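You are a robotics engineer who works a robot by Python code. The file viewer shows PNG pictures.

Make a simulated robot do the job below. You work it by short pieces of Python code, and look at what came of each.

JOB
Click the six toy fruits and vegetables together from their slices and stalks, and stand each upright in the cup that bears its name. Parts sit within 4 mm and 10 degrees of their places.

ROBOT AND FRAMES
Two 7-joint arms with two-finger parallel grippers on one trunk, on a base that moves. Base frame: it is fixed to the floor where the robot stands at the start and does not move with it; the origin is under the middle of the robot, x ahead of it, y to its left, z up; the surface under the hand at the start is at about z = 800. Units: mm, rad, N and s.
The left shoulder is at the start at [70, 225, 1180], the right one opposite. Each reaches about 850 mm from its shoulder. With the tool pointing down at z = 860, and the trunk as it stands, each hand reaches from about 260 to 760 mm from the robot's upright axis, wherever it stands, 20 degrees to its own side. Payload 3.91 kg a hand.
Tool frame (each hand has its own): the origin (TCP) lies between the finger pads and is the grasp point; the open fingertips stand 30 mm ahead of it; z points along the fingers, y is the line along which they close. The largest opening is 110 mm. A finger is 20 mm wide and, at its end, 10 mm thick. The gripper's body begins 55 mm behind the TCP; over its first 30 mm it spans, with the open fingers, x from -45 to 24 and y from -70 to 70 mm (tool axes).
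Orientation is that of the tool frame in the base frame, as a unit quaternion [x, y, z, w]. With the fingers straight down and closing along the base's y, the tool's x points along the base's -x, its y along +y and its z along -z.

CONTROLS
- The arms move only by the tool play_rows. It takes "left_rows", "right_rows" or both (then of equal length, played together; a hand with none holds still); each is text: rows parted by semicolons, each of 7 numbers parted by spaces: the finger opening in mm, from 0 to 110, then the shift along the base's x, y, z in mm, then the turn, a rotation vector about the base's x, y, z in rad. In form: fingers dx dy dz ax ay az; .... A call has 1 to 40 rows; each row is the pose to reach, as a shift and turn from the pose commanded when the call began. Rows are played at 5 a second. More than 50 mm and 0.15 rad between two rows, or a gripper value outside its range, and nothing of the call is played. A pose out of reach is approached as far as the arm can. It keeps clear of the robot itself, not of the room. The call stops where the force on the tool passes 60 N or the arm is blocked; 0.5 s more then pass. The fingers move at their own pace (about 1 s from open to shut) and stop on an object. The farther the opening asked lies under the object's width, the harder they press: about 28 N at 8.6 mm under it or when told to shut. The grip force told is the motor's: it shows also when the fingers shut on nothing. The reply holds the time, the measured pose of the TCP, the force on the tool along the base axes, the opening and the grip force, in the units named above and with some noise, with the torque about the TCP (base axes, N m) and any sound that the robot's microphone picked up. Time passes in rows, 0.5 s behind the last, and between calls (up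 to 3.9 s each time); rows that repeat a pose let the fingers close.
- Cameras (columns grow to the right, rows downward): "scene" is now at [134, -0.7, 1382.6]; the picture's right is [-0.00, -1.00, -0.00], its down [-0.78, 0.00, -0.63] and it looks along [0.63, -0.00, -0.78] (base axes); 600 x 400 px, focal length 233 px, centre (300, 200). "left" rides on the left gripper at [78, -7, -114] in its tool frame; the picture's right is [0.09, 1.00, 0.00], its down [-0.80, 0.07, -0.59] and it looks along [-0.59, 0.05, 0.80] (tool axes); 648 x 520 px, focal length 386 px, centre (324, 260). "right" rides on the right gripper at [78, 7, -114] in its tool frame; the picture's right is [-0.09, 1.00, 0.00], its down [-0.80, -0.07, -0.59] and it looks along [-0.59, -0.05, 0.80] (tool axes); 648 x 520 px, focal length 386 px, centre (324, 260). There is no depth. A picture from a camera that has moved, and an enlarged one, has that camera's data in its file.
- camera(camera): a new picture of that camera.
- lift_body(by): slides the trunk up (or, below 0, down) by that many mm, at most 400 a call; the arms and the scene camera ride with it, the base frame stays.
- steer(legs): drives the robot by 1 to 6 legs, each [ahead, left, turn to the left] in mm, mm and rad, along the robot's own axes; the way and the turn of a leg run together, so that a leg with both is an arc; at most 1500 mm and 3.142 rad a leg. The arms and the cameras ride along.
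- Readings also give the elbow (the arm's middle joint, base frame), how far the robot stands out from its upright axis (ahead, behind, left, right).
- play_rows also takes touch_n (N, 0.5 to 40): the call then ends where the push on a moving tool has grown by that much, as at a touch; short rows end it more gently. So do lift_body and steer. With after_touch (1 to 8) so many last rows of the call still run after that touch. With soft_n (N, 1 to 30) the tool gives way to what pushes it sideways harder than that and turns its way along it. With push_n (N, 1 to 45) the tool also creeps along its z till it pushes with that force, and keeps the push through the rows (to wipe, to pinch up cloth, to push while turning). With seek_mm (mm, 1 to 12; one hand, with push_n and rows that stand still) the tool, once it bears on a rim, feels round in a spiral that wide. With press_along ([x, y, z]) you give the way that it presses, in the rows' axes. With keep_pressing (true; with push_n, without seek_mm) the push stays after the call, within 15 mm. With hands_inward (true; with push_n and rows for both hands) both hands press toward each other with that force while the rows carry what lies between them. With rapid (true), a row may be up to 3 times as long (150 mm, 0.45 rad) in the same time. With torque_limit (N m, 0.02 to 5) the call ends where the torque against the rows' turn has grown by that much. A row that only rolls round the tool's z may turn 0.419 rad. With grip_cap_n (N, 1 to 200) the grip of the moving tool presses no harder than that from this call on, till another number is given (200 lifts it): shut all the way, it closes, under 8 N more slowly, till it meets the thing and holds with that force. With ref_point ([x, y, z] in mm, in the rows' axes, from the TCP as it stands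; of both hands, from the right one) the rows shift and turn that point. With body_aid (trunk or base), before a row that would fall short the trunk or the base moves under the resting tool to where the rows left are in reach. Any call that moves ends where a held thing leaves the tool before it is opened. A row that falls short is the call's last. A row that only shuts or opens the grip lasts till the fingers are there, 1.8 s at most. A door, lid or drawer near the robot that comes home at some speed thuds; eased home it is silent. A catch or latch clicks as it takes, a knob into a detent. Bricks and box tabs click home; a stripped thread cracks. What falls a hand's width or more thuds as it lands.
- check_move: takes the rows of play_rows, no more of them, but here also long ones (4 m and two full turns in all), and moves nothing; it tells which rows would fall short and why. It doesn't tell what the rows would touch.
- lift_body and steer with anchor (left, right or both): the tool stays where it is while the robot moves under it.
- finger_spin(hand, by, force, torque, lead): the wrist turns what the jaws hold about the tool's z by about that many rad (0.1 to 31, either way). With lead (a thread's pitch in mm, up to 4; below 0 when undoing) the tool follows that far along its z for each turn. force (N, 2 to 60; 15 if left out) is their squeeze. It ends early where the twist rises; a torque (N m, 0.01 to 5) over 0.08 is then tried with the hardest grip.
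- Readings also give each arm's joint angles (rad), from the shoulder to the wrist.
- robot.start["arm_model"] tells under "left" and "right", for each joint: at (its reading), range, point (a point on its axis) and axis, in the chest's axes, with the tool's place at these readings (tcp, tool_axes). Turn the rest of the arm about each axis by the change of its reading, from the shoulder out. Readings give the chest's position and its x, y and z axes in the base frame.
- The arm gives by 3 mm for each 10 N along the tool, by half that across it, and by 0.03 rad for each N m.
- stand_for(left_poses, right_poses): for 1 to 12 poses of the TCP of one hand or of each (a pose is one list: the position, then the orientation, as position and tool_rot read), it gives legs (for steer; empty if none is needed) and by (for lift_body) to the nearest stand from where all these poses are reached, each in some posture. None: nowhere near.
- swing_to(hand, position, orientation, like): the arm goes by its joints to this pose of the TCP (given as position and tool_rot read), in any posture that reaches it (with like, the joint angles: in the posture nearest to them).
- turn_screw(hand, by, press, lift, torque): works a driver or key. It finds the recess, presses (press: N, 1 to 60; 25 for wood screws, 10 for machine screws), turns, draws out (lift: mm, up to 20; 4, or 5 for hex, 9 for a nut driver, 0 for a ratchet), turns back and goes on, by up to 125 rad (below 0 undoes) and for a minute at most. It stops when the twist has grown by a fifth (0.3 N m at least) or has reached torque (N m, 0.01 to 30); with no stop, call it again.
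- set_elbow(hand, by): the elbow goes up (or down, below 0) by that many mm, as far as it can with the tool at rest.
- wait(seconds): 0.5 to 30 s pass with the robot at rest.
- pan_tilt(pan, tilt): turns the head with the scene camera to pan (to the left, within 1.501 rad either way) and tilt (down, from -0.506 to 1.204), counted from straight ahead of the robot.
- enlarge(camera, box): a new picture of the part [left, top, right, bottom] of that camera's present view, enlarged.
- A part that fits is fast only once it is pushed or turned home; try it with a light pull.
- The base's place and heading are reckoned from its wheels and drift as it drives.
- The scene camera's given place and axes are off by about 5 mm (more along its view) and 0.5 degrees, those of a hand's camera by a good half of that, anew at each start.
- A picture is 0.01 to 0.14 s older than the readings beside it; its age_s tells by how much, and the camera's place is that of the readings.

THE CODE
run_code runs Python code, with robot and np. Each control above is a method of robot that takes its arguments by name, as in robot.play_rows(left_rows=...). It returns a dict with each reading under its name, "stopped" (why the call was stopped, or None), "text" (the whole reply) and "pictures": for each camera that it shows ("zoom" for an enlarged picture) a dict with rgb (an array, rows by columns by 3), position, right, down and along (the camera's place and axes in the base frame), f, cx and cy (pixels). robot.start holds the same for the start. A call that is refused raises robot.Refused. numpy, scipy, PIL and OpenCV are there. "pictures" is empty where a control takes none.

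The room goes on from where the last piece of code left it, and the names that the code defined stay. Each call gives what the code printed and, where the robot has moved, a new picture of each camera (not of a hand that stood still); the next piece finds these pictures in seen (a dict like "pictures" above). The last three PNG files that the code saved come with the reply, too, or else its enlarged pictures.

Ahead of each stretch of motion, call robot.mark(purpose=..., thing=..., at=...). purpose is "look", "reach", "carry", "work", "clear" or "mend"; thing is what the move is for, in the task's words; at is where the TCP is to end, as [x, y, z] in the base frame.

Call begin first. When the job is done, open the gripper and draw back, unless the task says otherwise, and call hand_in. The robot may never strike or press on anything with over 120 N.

Request:
begin()

```text
The code runs in /workdir/runs/start0.
time: 0.0
left_position: [523.5, 173.5, 1072.5]
left_tool_rot: [0.0, 1.0, 0.0, 0.001]
left_contact_force: [0.2, -0.7, 0.1]
left_torque: [0.01, 0.02, 0.03]
left_opening: 110.1
left_grasp_force: 0.0
left_joint angles: [2.239, 0.503, -2.065, 1.536, -1.461, 0.576, 2.491]
left_elbow: [291.4, 354.4, 1342.6]
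right_position: [388.5, -214.2, 1095.4]
right_tool_rot: [0.0, 1.0, 0.0, -0.001]
right_contact_force: [0.0, 0.1, -0.1]
right_torque: [0.02, 0.02, -0.01]
right_opening: 110.2
right_grasp_force: 0.0
right_joint angles: [2.594, 0.834, -2.133, 2.126, -1.463, 0.668, 2.707]
right_elbow: [190.7, -435.1, 1357.3]
trunk travel left (down, up): [-675.0, 265.0]
robot x, y, heading: [1.7, -2.5, -0.002]
stands out: [577.0, 265.0, 433.0, 512.0]
chest position: [3.7, -0.0, 1180.4]
chest axes: [[1.0, 0.0, -0.0039], [0.0, 1.0, 0.0004], [0.0039, -0.0004, 1.0]]
head pan, tilt: [-0.003, 0.887]
at 0 s; pictures: scene, right, left
```

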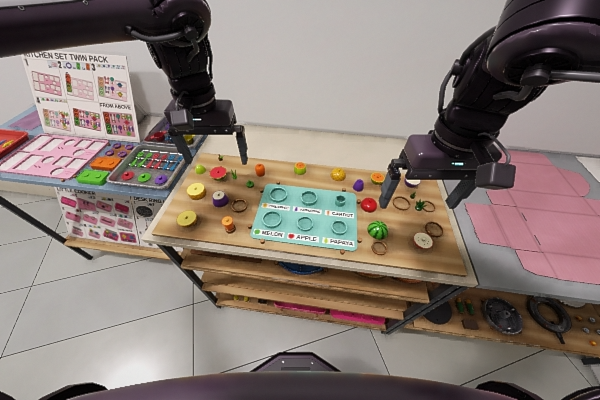

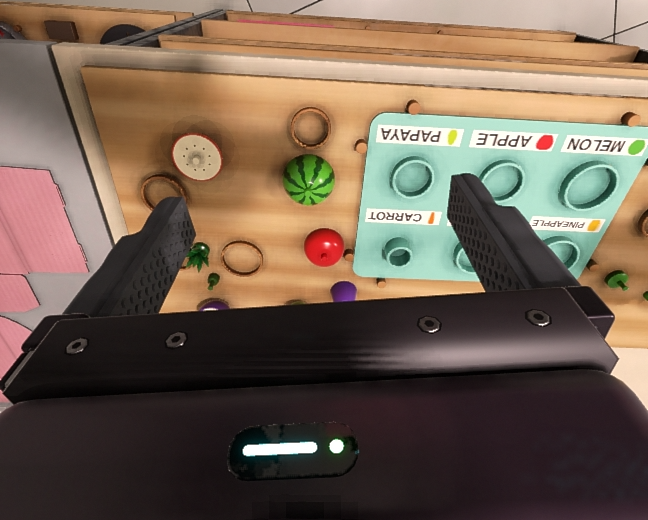

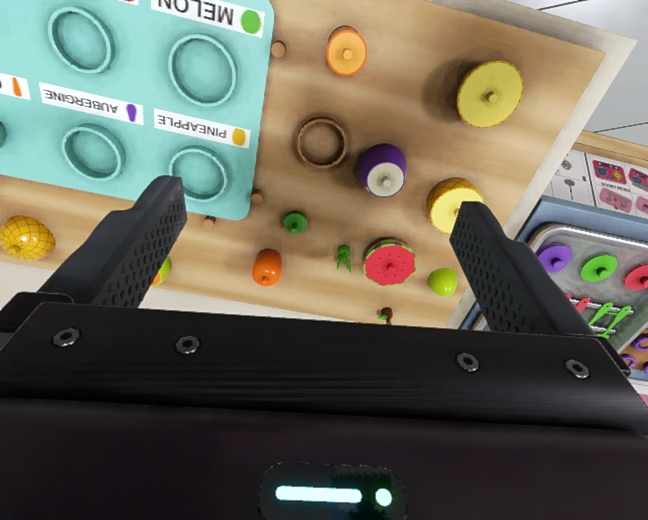

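```python
from PIL import Image
import numpy as np, cv2
print(robot.start.keys())
print(robot.start['arm_model'])
for k,v in robot.start['pictures'].items():
    print(k,{a:b for a,b in v.items() if a!='rgb'})
def save(p,name):
    Image.fromarray(p['rgb'].astype(np.uint8)).save(name)
Z={}
for i,b in enumerate([[150,140,270,260],[240,145,380,265],[345,155,475,275]]):
    r=robot.enlarge(camera='scene',box=b); p=r['pictures']['zoom']; Z[i]=p; save(p,f'z{i}.png'); print(p['rgb'].shape,{a:b for a,b in p.items() if a!='rgb'})
```

```text
dict_keys(['stopped', 'text', 'time', 'left_position', 'left_tool_rot', 'left_contact_force', 'left_torque', 'left_opening', 'left_grasp_force', 'left_joint angles', 'left_elbow', 'right_position', 'right_tool_rot', 'right_contact_force', 'right_torque', 'right_opening', 'right_grasp_force', 'right_joint angles', 'right_elbow', 'trunk travel left (down, up)', 'robot x, y, heading', 'stands out', 'chest position', 'chest axes', 'head pan, tilt', 'pictures', 'arm_model'])
{'left': {'at': [2.23978, 0.50231, -2.06438, 1.53537, -1.46154, 0.57648, 2.48989], 'range': [[-1.15192, 2.96706], [-0.40143, 2.56563], [-2.56563, 2.56563], [0.03491, 2.51327], [-1.46608, 1.46608], [-2.00713, 2.00713], [-3.00197, 3.00197]], 'point': [[65.4, 155.4, 0.4], [65.4, 225.4, 0.4], [127.1, 268.8, 49.5], [283.5, 354.5, 162.1], [482.2, 149.6, 148.4], [515.2, 174.4, 85.7], [515.6, 174.4, 30.7]], 'axis': [[0.0, -1.0, 0.0004], [-0.6233, 0.0003, 0.782], [-0.6854, -0.4816, -0.5461], [0.3705, 0.415, -0.831], [-0.6628, -0.5086, -0.5495], [-0.6064, 0.7952, -0.0045], [-0.007, 0.0003, 1.0]], 'slides': [False, False, False, False, False, False, False], 'tcp': [516.5, 174.3, -104.3], 'tool_axes': [[-1.0, 0.0001, -0.007], [0.0001, 1.0, -0.0003], [0.007, -0.0003, -1.0]]}, 'right': {'at':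 [2.59321, 0.83479, -2.13332, 2.12599, -1.46311, 0.66916, 2.70666], 'range': [[-1.15192, 2.96706], [-0.40143, 2.56563], [-2.56563, 2.56563], [0.03491, 2.51327], [-1.46608, 1.46608], [-2.00713, 2.00713], [-3.00197, 3.00197]], 'point': [[65.4, -154.6, 0.5], [65.4, -224.6, 0.5], [96.7, -291.3, 52.2], [185.3, -435.5, 178.1], [336.4, -193.3, 167.2], [378.9, -212.9, 108.7], [379.3, -213.0, 53.7]], 'axis': [[0.0, -1.0, 0.0004], [0.8555, -0.0002, -0.5179], [0.3477, -0.741, 0.5746], [-0.5189, 0.3584, 0.7761], [0.7071, -0.3303, 0.6252], [0.4219, 0.9067, 0.002], [0.0066, -0.0009, -1.0]], 'slides': [False, False, False, False, False, False, False], 'tcp': [380.2, -213.1, -81.3], 'tool_axes': [[-1.0, 0.0005, -0.0066], [0.0005, 1.0, -0.0009], [0.0066, -0.0009, -1.0]]}}
scene {'position': array([ 1.3400e+02, -7.0000e-01,  1.3826e+03]), 'right': array([-2.7e-03, -1.0e+00, -3.0e-04]), 'down': array([-0.7772,  0.0023, -0.6292]), 'along': array([ 0.6292, -0.0015, -0.7772]), 'f': 232.8, 'cx': 300.0, 'cy': 200.0, 'age_s': 0.035}
right {'position': array([ 311.4, -207.3, 1209.8]), 'right': array([ 0.0896,  0.996 , -0.0011]), 'down': array([ 0.8019, -0.0715,  0.5932]), 'along': array([ 0.5907, -0.0539, -0.8051]), 'f': 386.2, 'cx': 324.0, 'cy': 260.0, 'age_s': 0.027}
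left {'position': array([ 445.7,  165.3, 1184.7]), 'right': array([-8.720e-02,  9.962e-01, -2.000e-04]), 'down': array([0.8022, 0.0704, 0.5928]), 'along': array([ 0.5906,  0.0516, -0.8053]), 'f': 386.2, 'cx': 324.0, 'cy': 260.0, 'age_s': 0.049}
(400, 600, 3) {'position': array([ 1.3400e+02, -7.0000e-01,  1.3826e+03]), 'right': array([-2.7e-03, -1.0e+00, -3.0e-04]), 'down': array([-0.7772,  0.0023, -0.6292]), 'along': array([ 0.6292, -0.0015, -0.7772]), 'f': 775.9, 'cx': 600.0, 'cy': 200.0, 'age_s': 0.035}
(400, 600, 3) {'position': array([ 1.3400e+02, -7.0000e-01,  1.3826e+03]), 'right': array([-2.7e-03, -1.0e+00, -3.0e-04]), 'down': array([-0.7772,  0.0023, -0.6292]), 'along': array([ 0.6292, -0.0015, -0.7772]), 'f': 775.9, 'cx': 266.7, 'cy': 183.3, 'age_s': 0.035}
(400, 600, 3) {'position': array([ 1.3400e+02, -7.0000e-01,  1.3826e+03]), 'right': array([-2.7e-03, -1.0e+00, -3.0e-04]), 'down': array([-0.7772,  0.0023, -0.6292]), 'along': array([ 0.6292, -0.0015, -0.7772]), 'f': 775.9, 'cx': -66.7, 'cy': 150.0, 'age_s': 0.035}
at 0 s; pictures: z0.png, z1.png, z2.png
```

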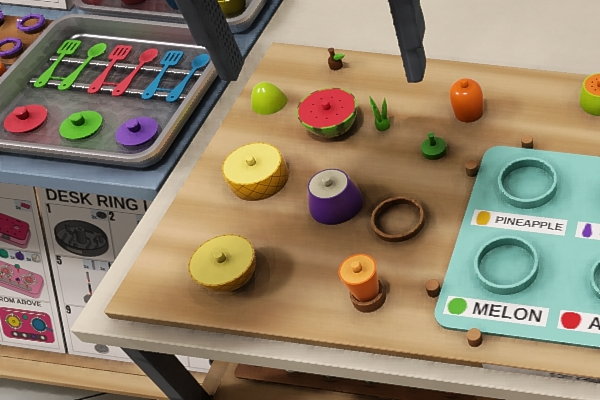

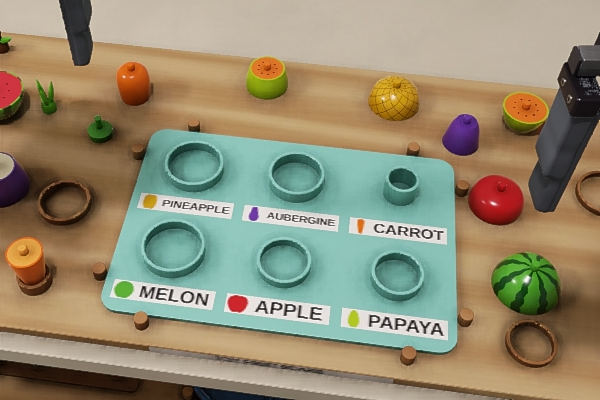

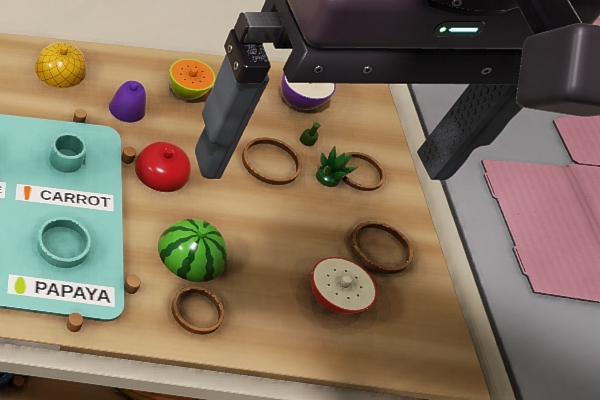

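```python
def zoom(cam,b):
    return robot.enlarge(camera=cam,box=b)['pictures']['zoom']
def mosaic(ps,cols,name,scale=1):
    ims=[p['rgb'] if isinstance(p,dict) else p for p in ps]
    h=max(i.shape[0] for i in ims); w=max(i.shape[1] for i in ims)
    rows=(len(ims)+cols-1)//cols
    M=np.zeros((rows*h,cols*w,3),np.uint8)
    for k,i in enumerate(ims):
        M[(k//cols)*h:(k//cols)*h+i.shape[0],(k%cols)*w:(k%cols)*w+i.shape[1]]=i
    if scale!=1: M=cv2.resize(M,None,fx=scale,fy=scale,interpolation=cv2.INTER_CUBIC)
    Image.fromarray(M).save(name)
S={}
bs=[[165,145,265,212],[165,185,265,252],[255,150,355,217],[345,160,445,227],[345,200,445,267],[250,185,350,252]]
for i,b in enumerate(bs): S[i]=zoom('scene',b)
mosaic([S[0],S[1]],1,'a.png',1.6); mosaic([S[2],S[5]],1,'b.png',1.6); mosaic([S[3],S[4]],1,'c.png',1.6)
```

```text
at 0 s; pictures: a.png, b.png, c.png
```

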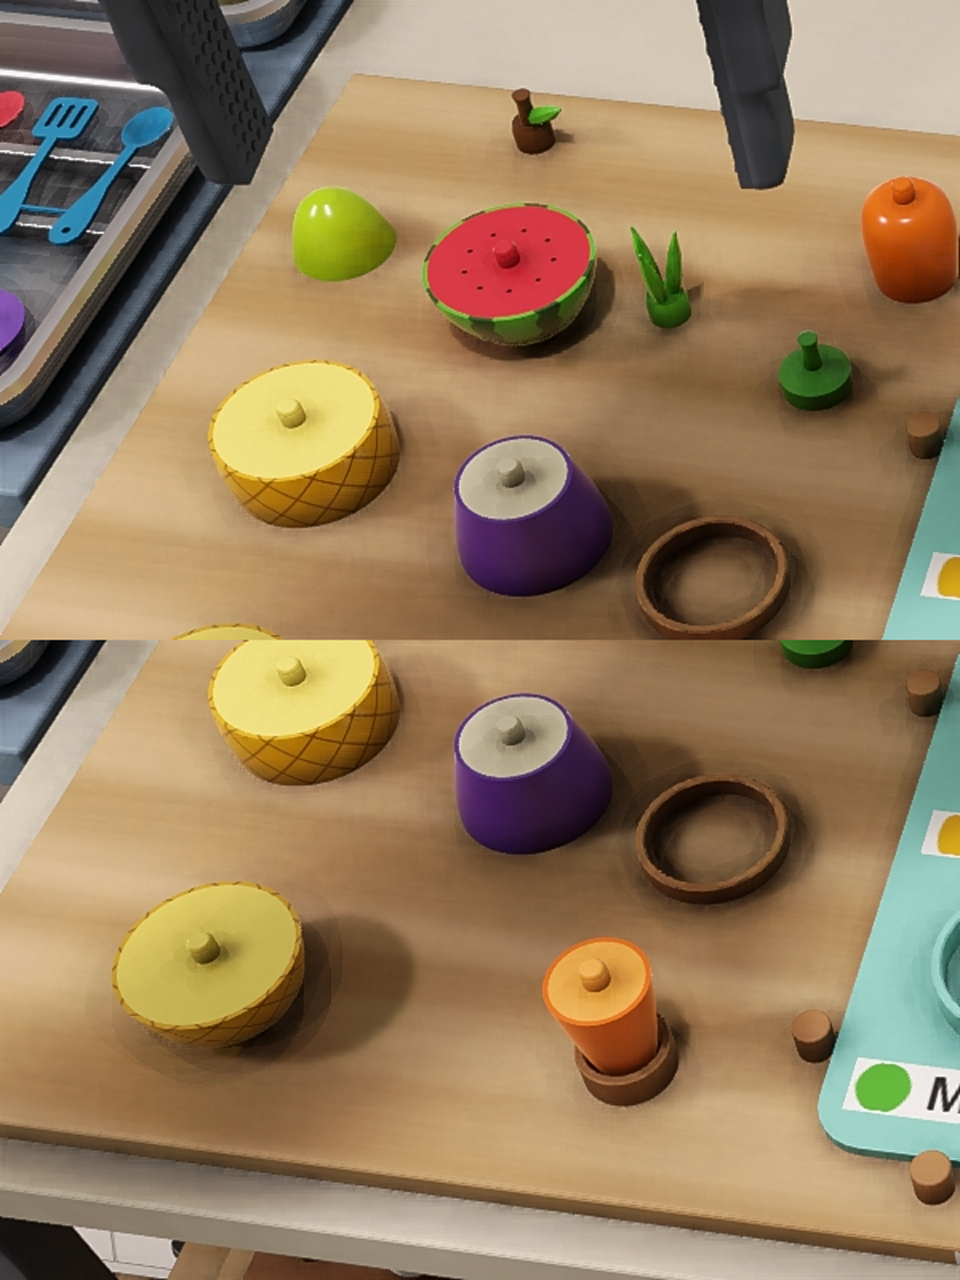

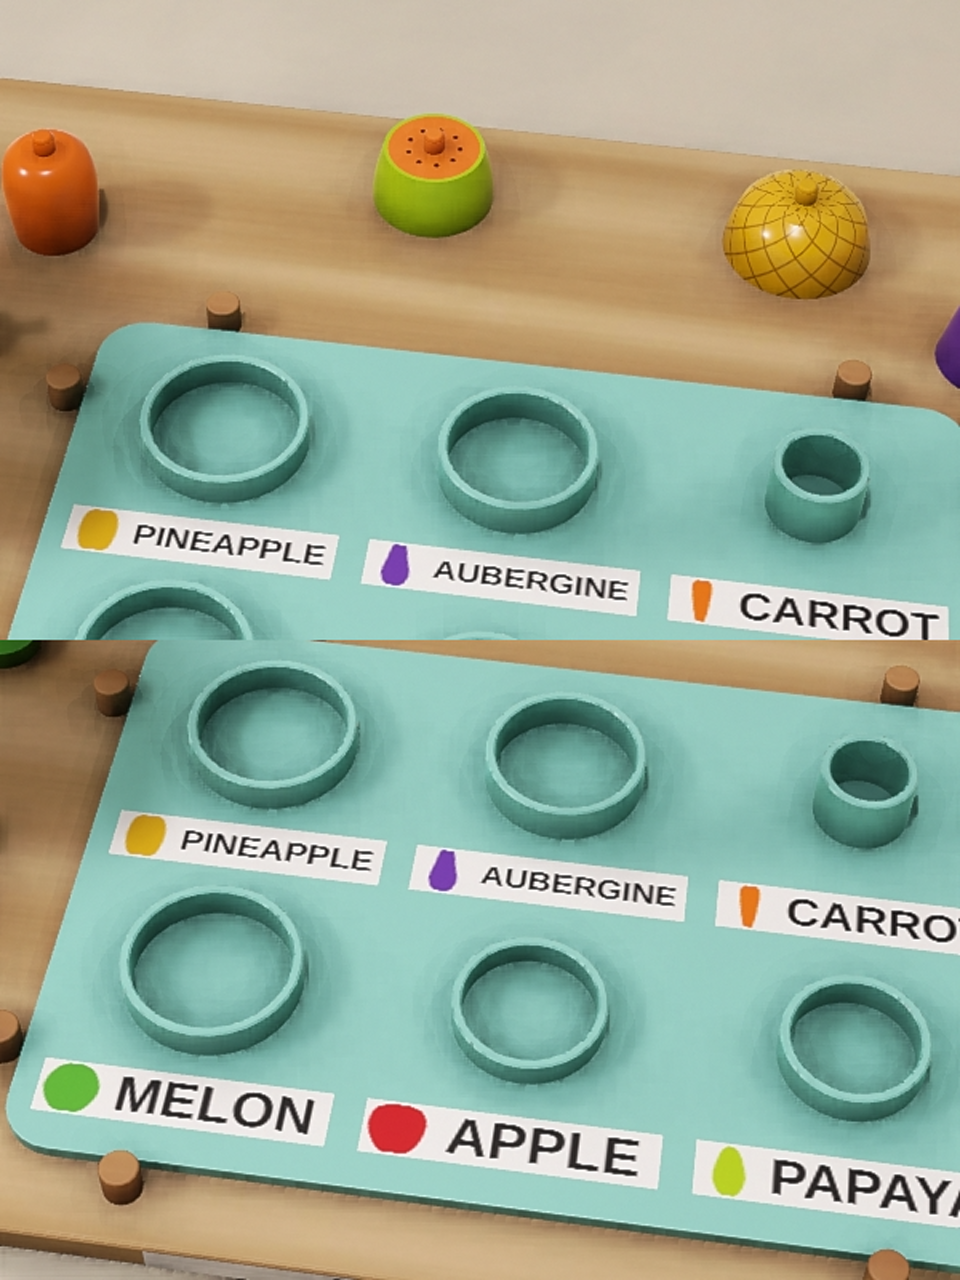

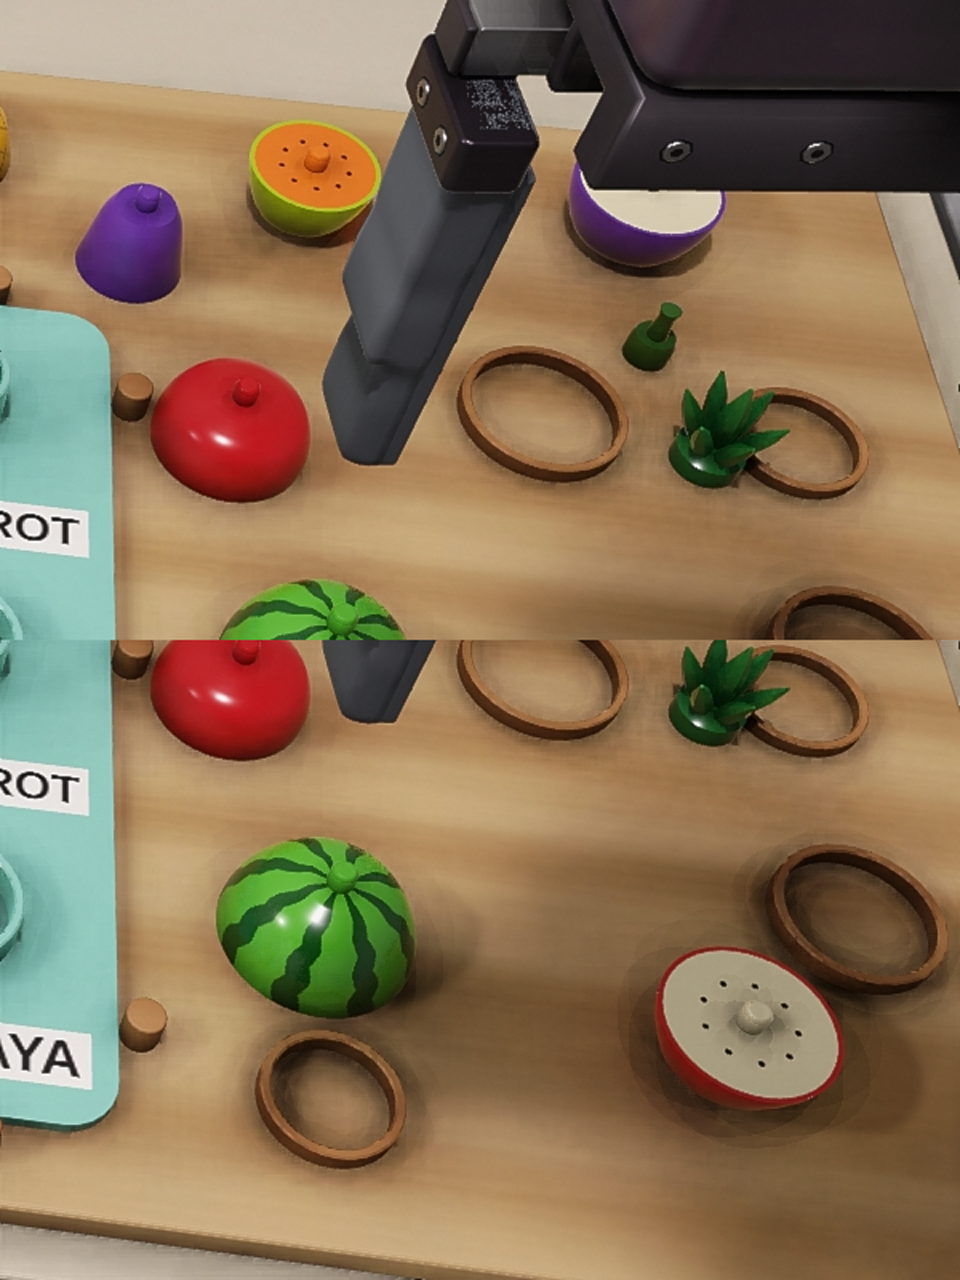

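```python
L0=robot.camera(camera='left')['pictures']['left']; R0=robot.camera(camera='right')['pictures']['right']; SC0=robot.camera(camera='scene')['pictures']['scene']
LZ=[zoom('left',b) for b in [[290,10,540,210],[240,160,470,345]]]
RZ=[zoom('right',b) for b in [[130,90,370,283],[170,170,400,355]]]
LZ.append(zoom('left',[0,0,290,233])); RZ.append(zoom('right',[340,90,640,330]))
for p in LZ+RZ: print(p['rgb'].shape,p['f'],p['cx'],p['cy'])
mosaic(LZ[:2],1,'a.png',1.3); mosaic(RZ[:2],1,'b.png',1.3); mosaic([LZ[2],RZ[2]],1,'c.png',1.3)
```

```text
(520, 648, 3) 1001.0 88.1 648.8
(520, 648, 3) 1085.5 236.9 281.1
(520, 648, 3) 861.9 723.1 580.3
(520, 648, 3) 1040.5 523.4 458.0
(520, 648, 3) 1085.5 433.6 253.0
(520, 648, 3) 834.2 -34.6 368.0
at 0 s; pictures: a.png, b.png, c.png
```

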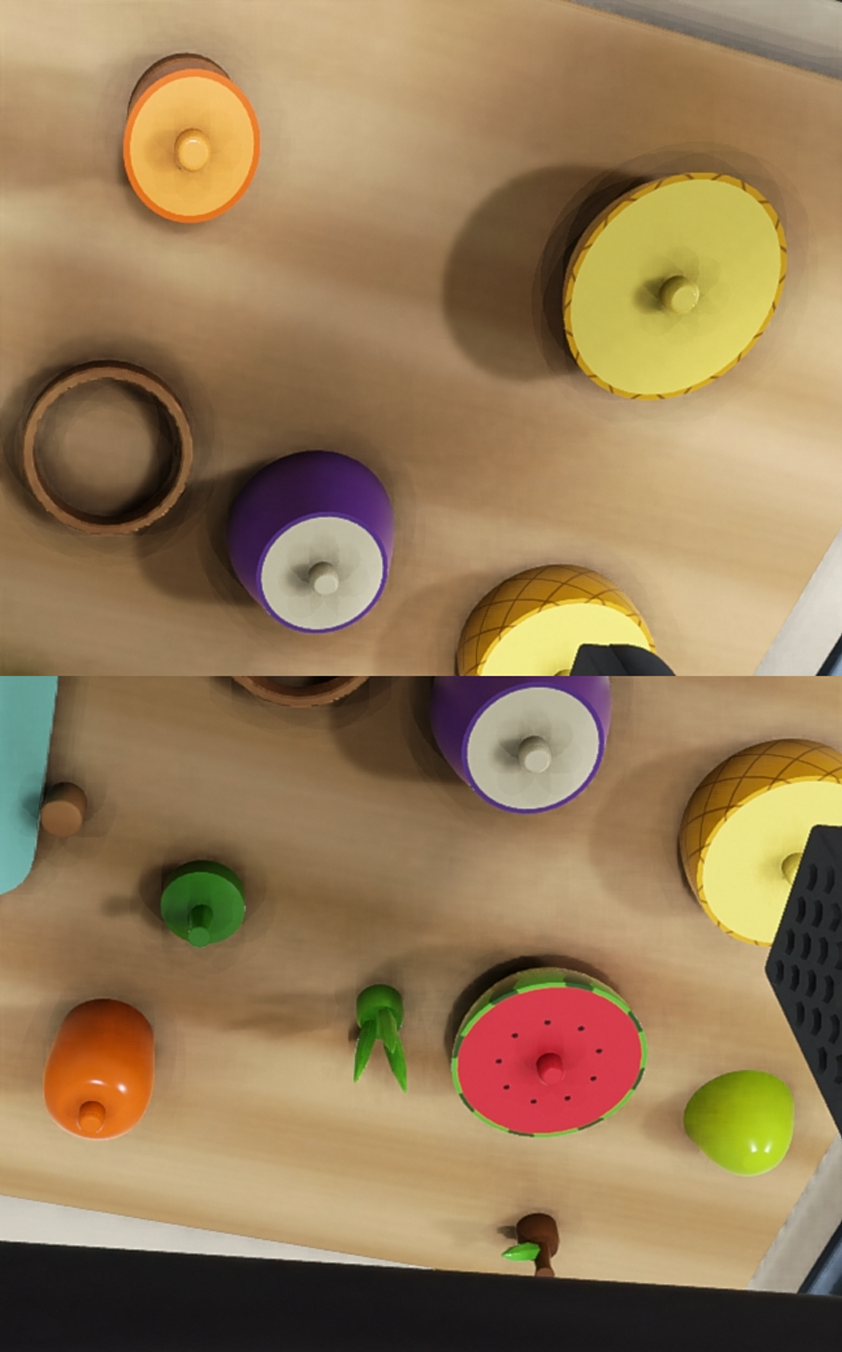

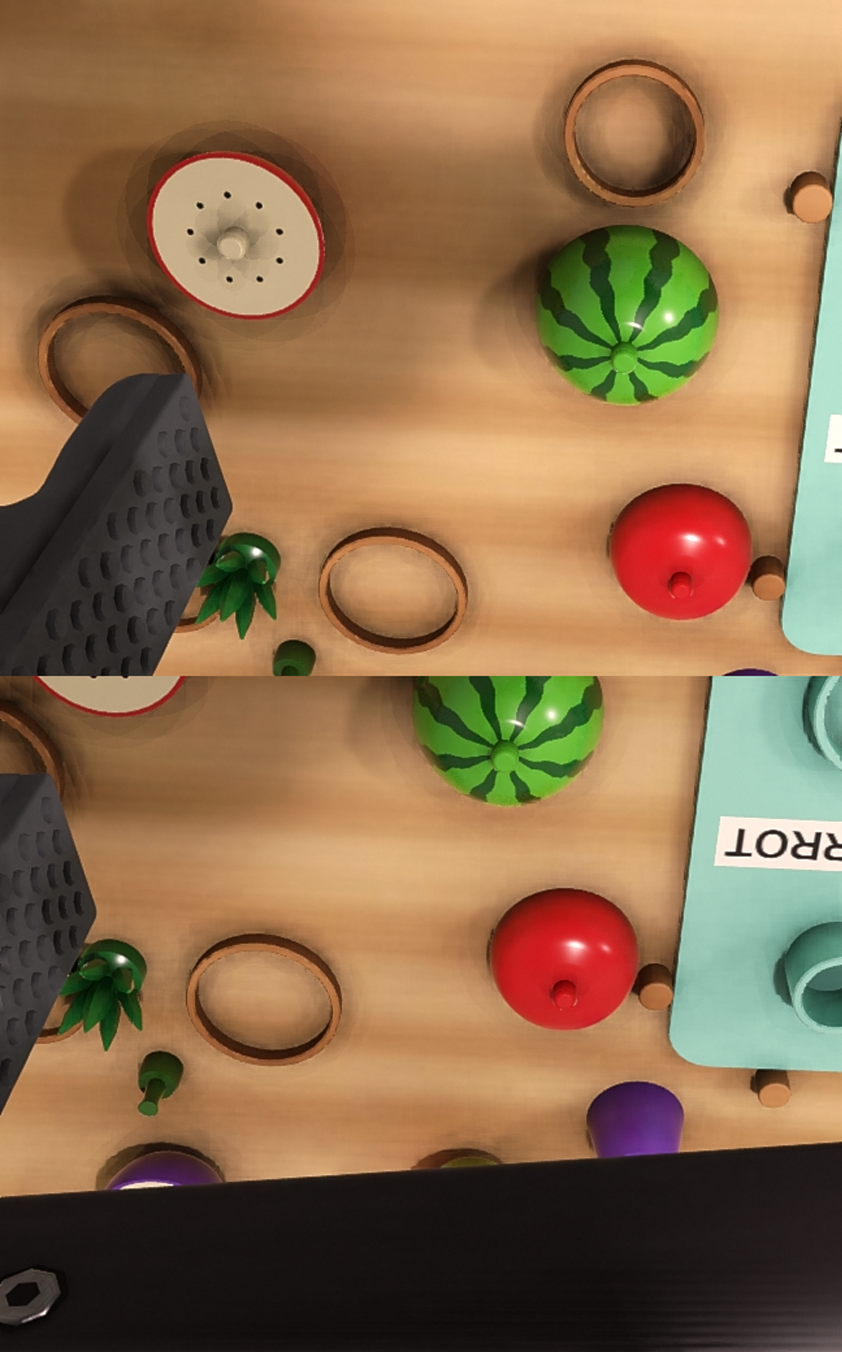

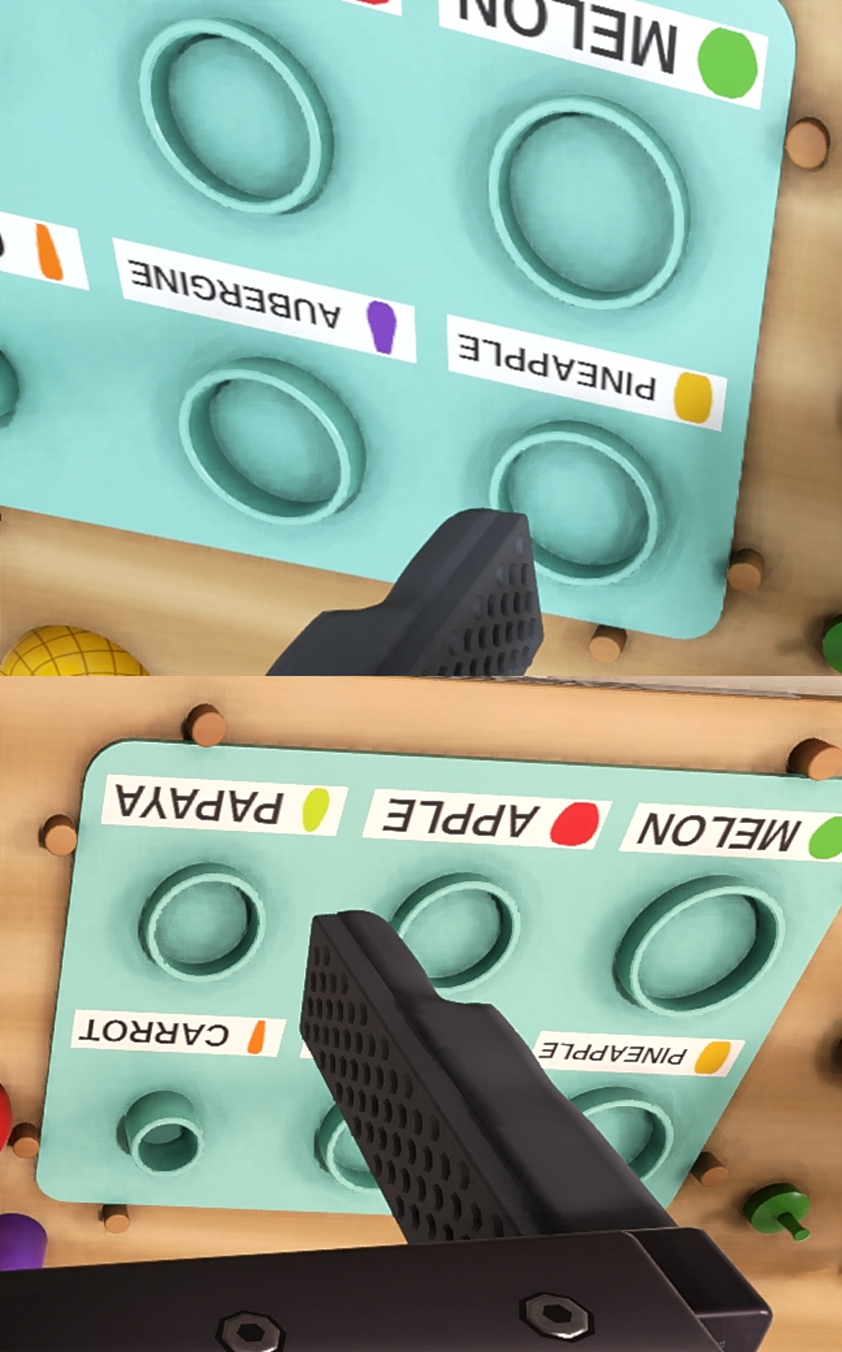

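```python
def ray(p,u,v):
    d=np.array(p['along'])+np.array(p['right'])*(u-p['cx'])/p['f']+np.array(p['down'])*(v-p['cy'])/p['f']
    return np.array(p['position'],float),d/np.linalg.norm(d)
def onz(p,u,v,z):
    o,d=ray(p,u,v); return o+d*(z-o[2])/d[2]
def proj(p,X):
    X=np.atleast_2d(X)-np.array(p['position']); z=X@np.array(p['along'])
    return np.stack([p['cx']+p['f']*(X@np.array(p['right']))/z,p['cy']+p['f']*(X@np.array(p['down']))/z],-1)
def tri(*obs):
    A=np.zeros((3,3));b=np.zeros(3);rs=[]
    for p,u,v in obs:
        o,d=ray(p,u,v);M=np.eye(3)-np.outer(d,d);A+=M;b+=M@o;rs.append((o,M))
    X=np.linalg.solve(A,b); return X.round(1),[round(float(np.linalg.norm(M@(X-o))),1) for o,M in rs]
s=lambda i,u,v:(S[i],u/1.6,(v%640)/1.6)
l=lambda i,u,v:(LZ[i],u/1.3,(v%676)/1.3)
r_=lambda i,u,v:(RZ[i],u/1.3,(v%676)/1.3)
print('melonB',tri(s(0,505,247),l(1,552,1072)))
print('aubM',tri(s(0,509,466),l(0,326,581)))
print('carT',tri(s(0,902,185),l(1,91,1120)))
print('aubS',tri(s(0,808,338),l(1,198,935)), tri(l(1,198,935),r_(2,803,1234)))
print('pinB',tri(s(1,201,941),l(0,682,296)))
print('carB',tri(s(1,593,969),l(0,193,152)))
print('appB',tri(s(4,757,1014),r_(0,230,246)))
print('melT',tri(s(4,344,874),r_(0,624,360)))
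print('appT',tri(s(3,247,385),r_(0,680,589)))
print('melS',tri(s(3,671,310),r_(1,148,1108)))
print('cup pin',tri(s(2,225,420),l(2,574,509)))
print('cup aub',tri(s(2,518,449),l(2,265,447)))
print('cup mel',tri(s(5,212,962),l(2,585,202)),tri(l(2,585,202),r_(2,708,947)))
print('cup app',tri(s(5,530,1003),l(2,231,115)))
print('cup pap',tri(s(5,854,1039),r_(2,207,927)))
print('cup car',tri(s(2,822,467),r_(2,166,1143)))
print('label corner melon',tri(s(5,326,1145),r_(2,637,803)), )
print('label pin corner',tri(s(5,380,884),l(2,447,315)),tri(r_(2,536,1063),l(2,447,368)),tri(s(5,386,840),l(2,447,368)))
print('dowel',tri(s(0,923,422),l(1,62,817)),tri(r_(2,713,1172),l(1,62,817)))
```

```text
melonB (array([691. , 263.6, 851.9]), [5.0, 5.0])
aubM (array([594. , 241.7, 848.4]), [4.7, 4.7])
carT (array([703.4, 128.3, 870.9]), [5.0, 5.0])
aubS (array([654.1, 156.3, 846.9]), [5.4, 5.4]) (array([670.6, 152.1, 829. ]), [0.2, 0.2])
pinB (array([515.5, 319.2, 838.2]), [3.9, 3.9])
carB (array([488.7, 190.5, 865.3]), [4.6, 4.6])
appB (array([ 477.1, -374.2,  768.3]), [3.5, 3.5])
melT (array([ 518.7, -245.8,  788.9]), [0.1, 0.1])
appT (array([ 620.3, -236.1,  781.9]), [1.6, 1.6])
melS (array([ 703.8, -431. ,  726.1]), [2.6, 2.6])
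cup pin (array([605.3,  62. , 837.6]), [5.6, 5.6])
cup aub (array([590.9, -31.9, 840.5]), [5.7, 5.7])
cup mel (array([512.9,  74.5, 835.9]), [5.2, 5.2]) (array([520.1,  66.5, 823.5]), [1.1, 1.1])
cup app (array([499.4, -19.6, 834.8]), [5.3, 5.3])
cup pap (array([ 513.2, -119.6,  785.8]), [0.3, 0.3])
cup car (array([ 617.8, -135.4,  792.7]), [1.5, 1.5])
label corner melon (array([475.7,  45.6, 785.7]), [0.3, 0.3])
label pin corner (array([550.3,  26.2, 825.3]), [5.5, 5.5]) (array([573.8,  15.7, 817. ]), [0.2, 0.2]) (array([565.5,  24.6, 828.4]), [5.6, 5.6])
dowel (array([627.4, 117. , 834.4]), [5.2, 5.2]) (array([642. , 110.6, 815. ]), [0.2, 0.2])
at 0 s; pictures: none, as the robot has not moved
```

```python
from scipy.optimize import least_squares
from scipy.spatial.transform import Rotation as Rot
# whole-view, high-res looks for corner picking
LZ2=zoom('left',[0,0,290,233]); 
S6=zoom('scene',[248,182,364,259])
mosaic([S6],1,'a.png',2.4); mosaic([LZ[2]],1,'b.png',2); mosaic([RZ[2]],1,'c.png',2)
print(S6['f'],S6['cx'],S6['cy'])
```

```text
1204.0 269.0 94.0
at 0 s; pictures: a.png, b.png, c.png
```

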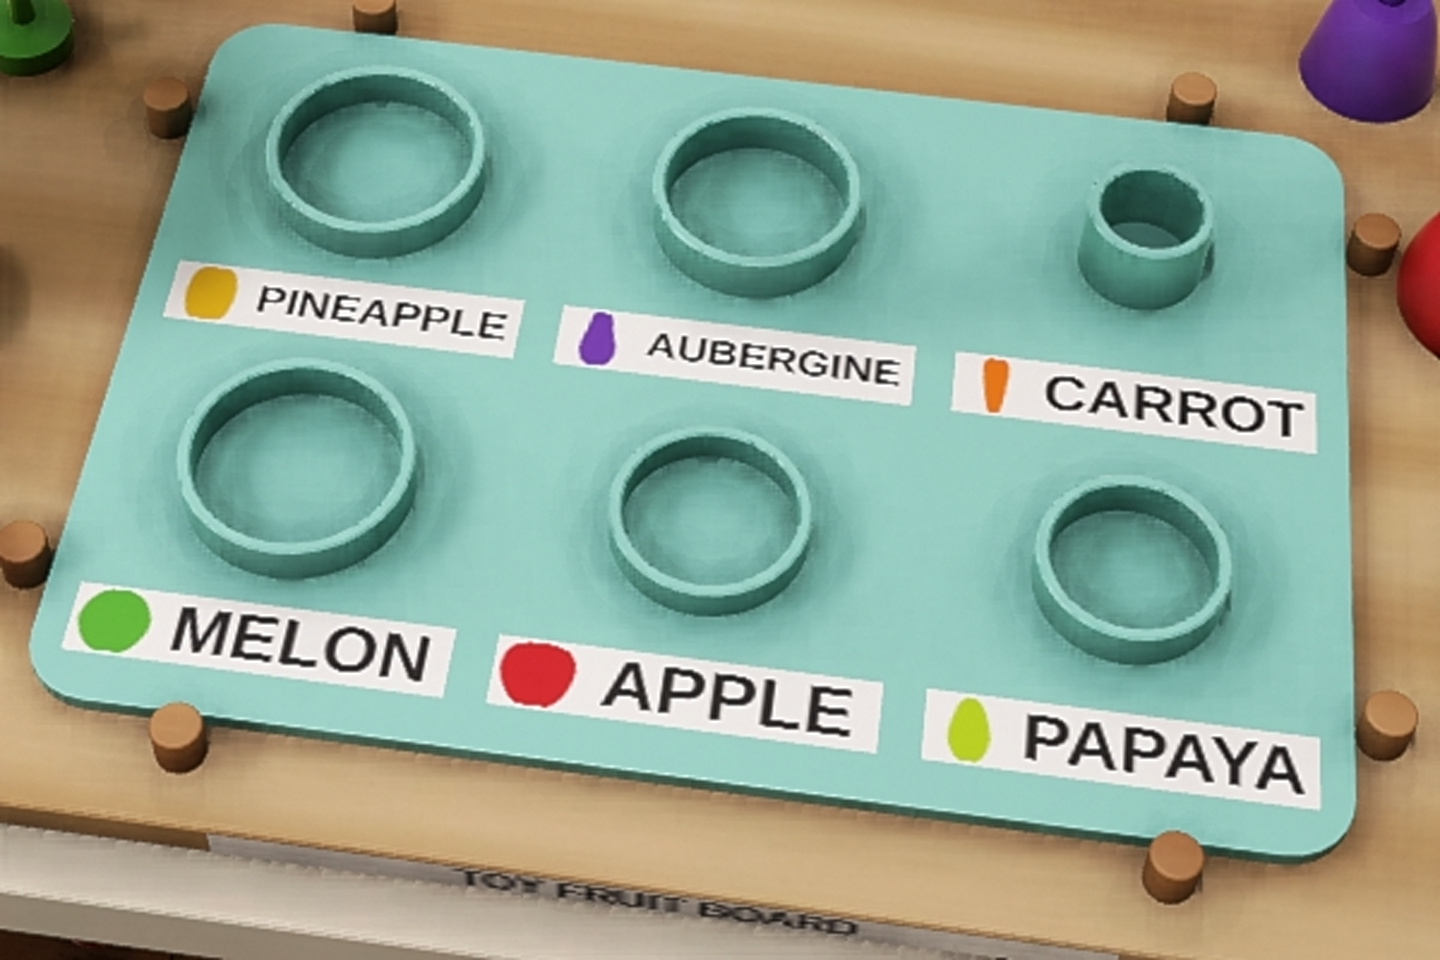

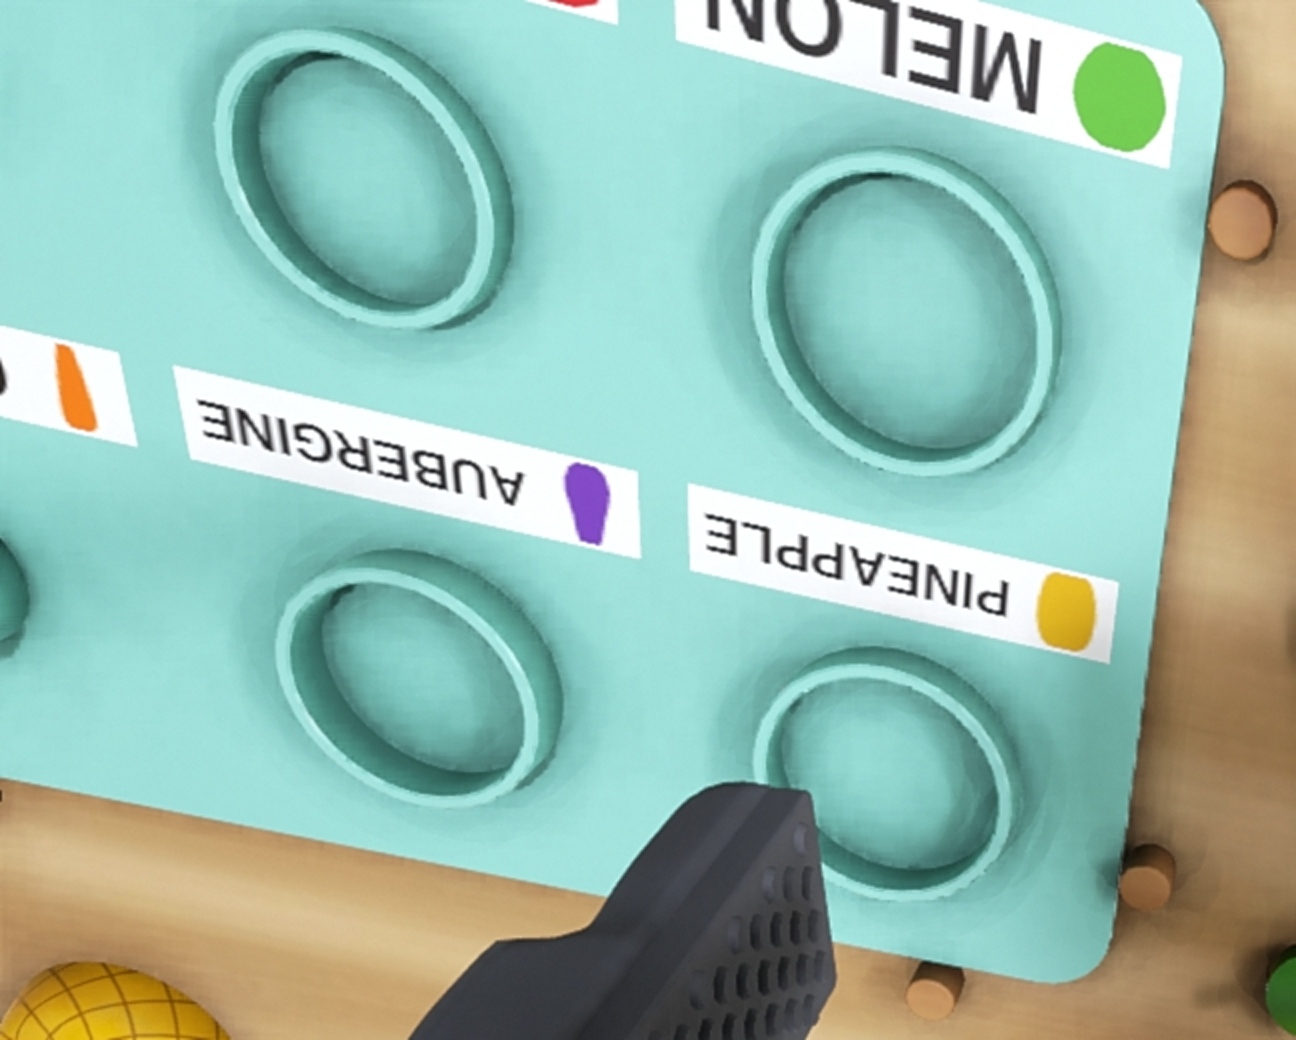

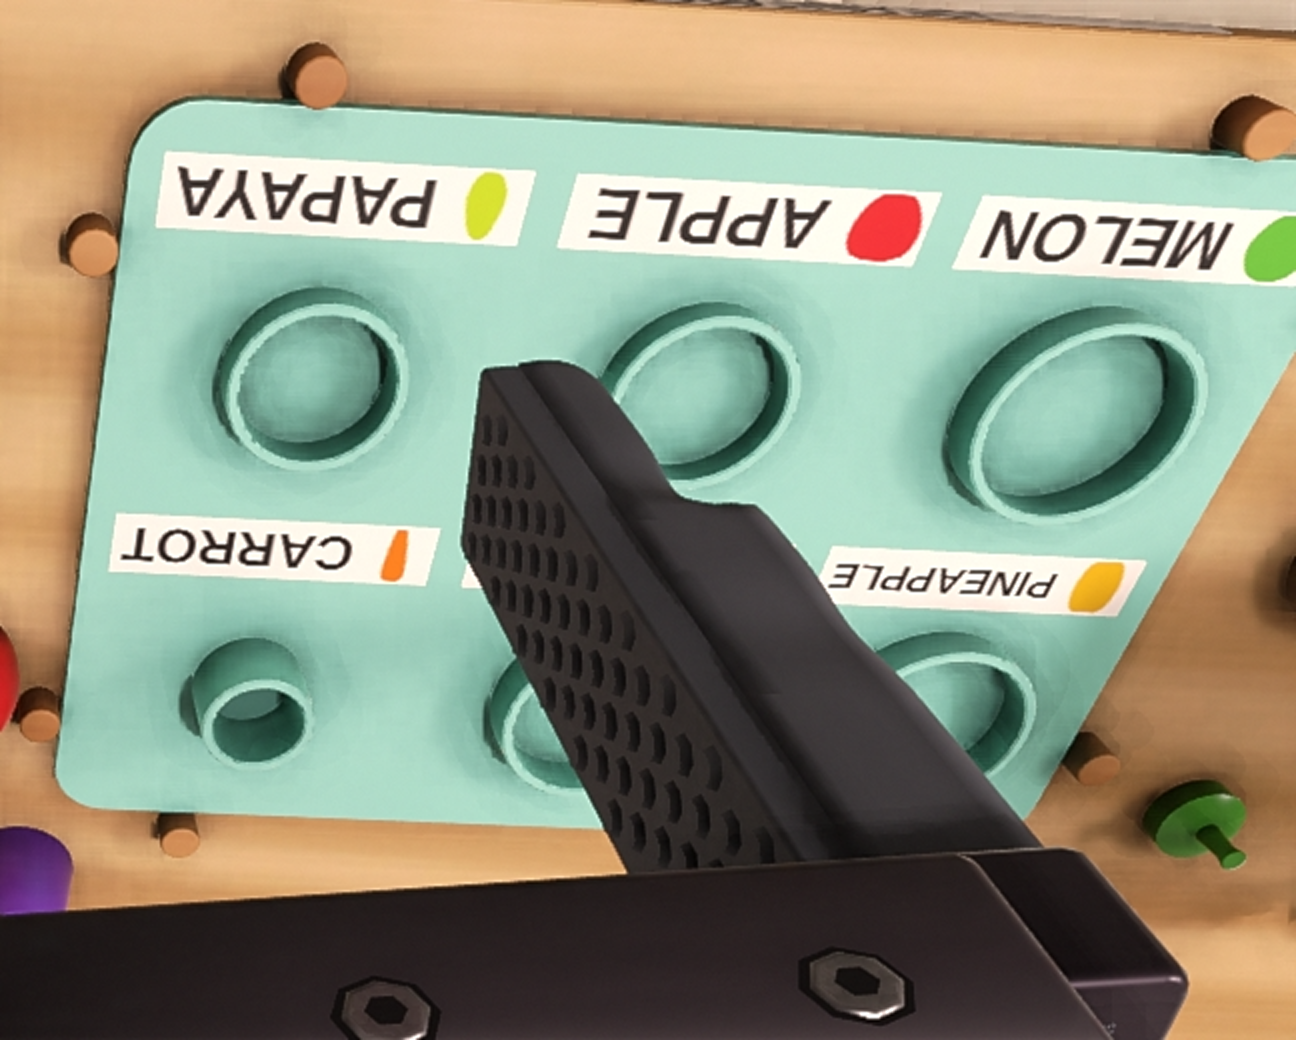

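```python
def subpix(p,u,v,w=4):
    g=p['rgb'][:,:,0].astype(np.float32)
    c=np.array([[[u-.5,v-.5]]],np.float32)
    cv2.cornerSubPix(g,c,(w,w),(-1,-1),(3,40,0.001))
    q=c[0,0]+.5
    return (q if np.hypot(q[0]-u,q[1]-v)<1.5 else np.array([u,v]))
sc={'pin':dict(FL=(179,261),FR=(525,300),NR=(514,358),NL=(163,316)),'aub':dict(FL=(564,305),FR=(916,346),NR=(912,405),NL=(553,362)),
'car':dict(FL=(956,351),FR=(1316,393),NR=(1316,453),NL=(951,410)),'mel':dict(FL=(81,582),FR=(456,629),NR=(444,698),NL=(62,649)),
'app':dict(FL=(499,635),FR=(883,683),NR=(877,753),NL=(486,703)),'pap':dict(FL=(927,688),FR=(1320,738),NR=(1320,809),NL=(921,758))}
lc={'pin':dict(NR=(688,484),NL=(1118,582),FL=(1109,663),FR=(690,570)),'aub':dict(NR=(173,366),NL=(638,472),FL=(641,558),FR=(190,458)),'car':dict(NL=(120,353),FL=(137,446)),'mel':dict(NL=(1182,57),FL=(1169,168),FR=(676,40)),'app':dict(FL=(618,24))}
rc={'pap':dict(NR=(164,152),NL=(536,170),FL=(518,246),FR=(156,228)),'app':dict(NR=(576,174),NL=(942,192),FL=(917,266),FR=(557,248)),'mel':dict(NR=(980,196),FR=(952,269)),'car':dict(NR=(116,514),NL=(440,528),FL=(427,586),FR=(108,571)),'aub':dict(FR=(461,587)),'pin':dict(NR=(832,547),NL=(1146,560),FL=(1117,616))}
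OBS=[] # cam,pic,name,u,v,sigma(px of pic)
for cam,p,k,d in [('scene',S6,2.4,sc),('left',LZ[2],2,lc),('right',RZ[2],2,rc)]:
    for a in d:
        for c,(u,v) in d[a].items():
            OBS.append((cam,p,'L'+a+c,u/k,v/k,0.5))
for n,a,b in [('melB',s(0,505,247),l(1,552,1072)),('aubM',s(0,509,466),l(0,326,581)),('carT',s(0,902,185),l(1,91,1120)),('aubS',s(0,808,338),l(1,198,935)),('pinB',s(1,201,941),l(0,682,296)),('carB',s(1,593,969),l(0,193,152))]:
    OBS+= [('scene',a[0],n,a[1],a[2],1.2),('left',b[0],n,b[1],b[2],1.2)]
for n,a,b in [('appB',s(4,757,1014),r_(0,230,246)),('melT',s(4,344,874),r_(0,624,360)),('appT',s(3,247,385),r_(0,680,589)),('melS',s(3,671,310),r_(1,148,1108))]:
    OBS+= [('scene',a[0],n,a[1],a[2],1.2),('right',b[0],n,b[1],b[2],1.2)]
OBS.append(('right',RZ[2],'aubS',1234/2,859/2,1.0))
def corr(p,c):
    # c: 3 rot (cam axes), 3 trans (cam axes)
    B=np.array([p['right'],p['down'],p['along']],float).T
    U,_,Vt=np.linalg.svd(B);B=U@Vt
    B2=B@Rot.from_rotvec(c[:3]).as_matrix()
    q=dict(p);q['right'],q['down'],q['along']=B2.T;q['position']=np.array(p['position'])+B@c[3:6]
    if len(c)>6: q['f']=p['f']*(1+c[6])
    return q
def BA(OBS,zprior=None,free_f=False):
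    names=sorted({o[2] for o in OBS}); cams=['scene','left','right']
    X0=np.array([onz(*[(o[1],o[3],o[4]) for o in OBS if o[2]==n][0],815) for n in names])
    def res(x):
        C={c:x[7*i:7*i+7] for i,c in enumerate(cams)}; zm=x[21]; X=x[22:].reshape(-1,3); r=[]
        cache={}
        for cam,p,n,u,v,sg in OBS:
            if id(p) not in cache: cache[id(p)]=corr(p,C[cam])
            r+=list((proj(cache[id(p)],X[names.index(n)])[0]-[u,v])/sg)
        for i,n in enumerate(names):
            if n[0]=='L': r.append((X[i,2]-zm)/0.05)
        for c in cams:
            k=1 if c=='scene' else .55
            r+=list(C[c][:3]/(0.006*k))+list(C[c][3:6]/(4*k))+[C[c][6]/(0.02 if free_f else 1e-5)]
        if zprior: r.append((zm-zprior[0])/zprior[1])
        return np.array(r)
    x0=np.r_[np.zeros(21),815,X0.ravel()]
    sol=least_squares(res,x0,x_scale='jac')
    x=sol.x; print('cost',sol.cost,'n',len(sol.fun),'zm',x[21])
    for i,c in enumerate(cams): print(c,np.degrees(x[7*i:7*i+3]).round(2),x[7*i+3:7*i+6].round(1),x[7*i+6].round(4))
    return {c:x[7*i:7*i+7] for i,c in enumerate(cams)},dict(zip(names,x[22:].reshape(-1,3))),sol
C,P,sol=BA(OBS)
print(np.abs(sol.fun[:2*len(OBS)]).max())
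for n in P:
    if n[0]!='L' or 'NL' in n: print(n,P[n].round(1))
C2,P2,sol2=BA(OBS,free_f=True)
```

```text
cost 26.731092447770923 n 199 zm 818.6842959931708
scene [ 0.08  0.5  -0.32] [ 4.9 -5.5 -2.8] -0.0
left [-0.05 -0.07 -0.02] [-0.5 -0.7  3.1] 0.0
right [-0.09  0.32  0.11] [ 1.7 -1.1 -2.3] -0.0
2.783353487448494
LappNL [461.   23.  818.7]
LaubNL [555.8   9.8 818.7]
LcarNL [541.9 -86.7 818.7]
LmelNL [475.  119.7 818.7]
LpapNL [447.3 -73.4 818.7]
LpinNL [569.5 106.  818.7]
appB [ 446.8 -344.7  841.1]
appT [ 580.5 -227.7  840. ]
aubM [596.  235.7 850.5]
aubS [664.7 151.8 837.8]
carB [492.2 185.4 865.6]
carT [719.9 123.4 857.6]
melB [695.6 258.7 850.3]
melS [ 617.  -376.4  835.9]
melT [ 489.8 -236.5  846.3]
pinB [516.  310.1 845.1]
cost 24.994653422855723 n 199 zm 818.230209799057
scene [ 0.05  0.51 -0.32] [ 5.1 -5.2 -2. ] -0.0064
left [-0.01 -0.08 -0.03] [ 0.3 -0.6  1.3] 0.0009
right [-0.04  0.19  0.09] [ 1.1 -1.  -0.7] -0.0108
at 0 s; pictures: none, as the robot has not moved
```

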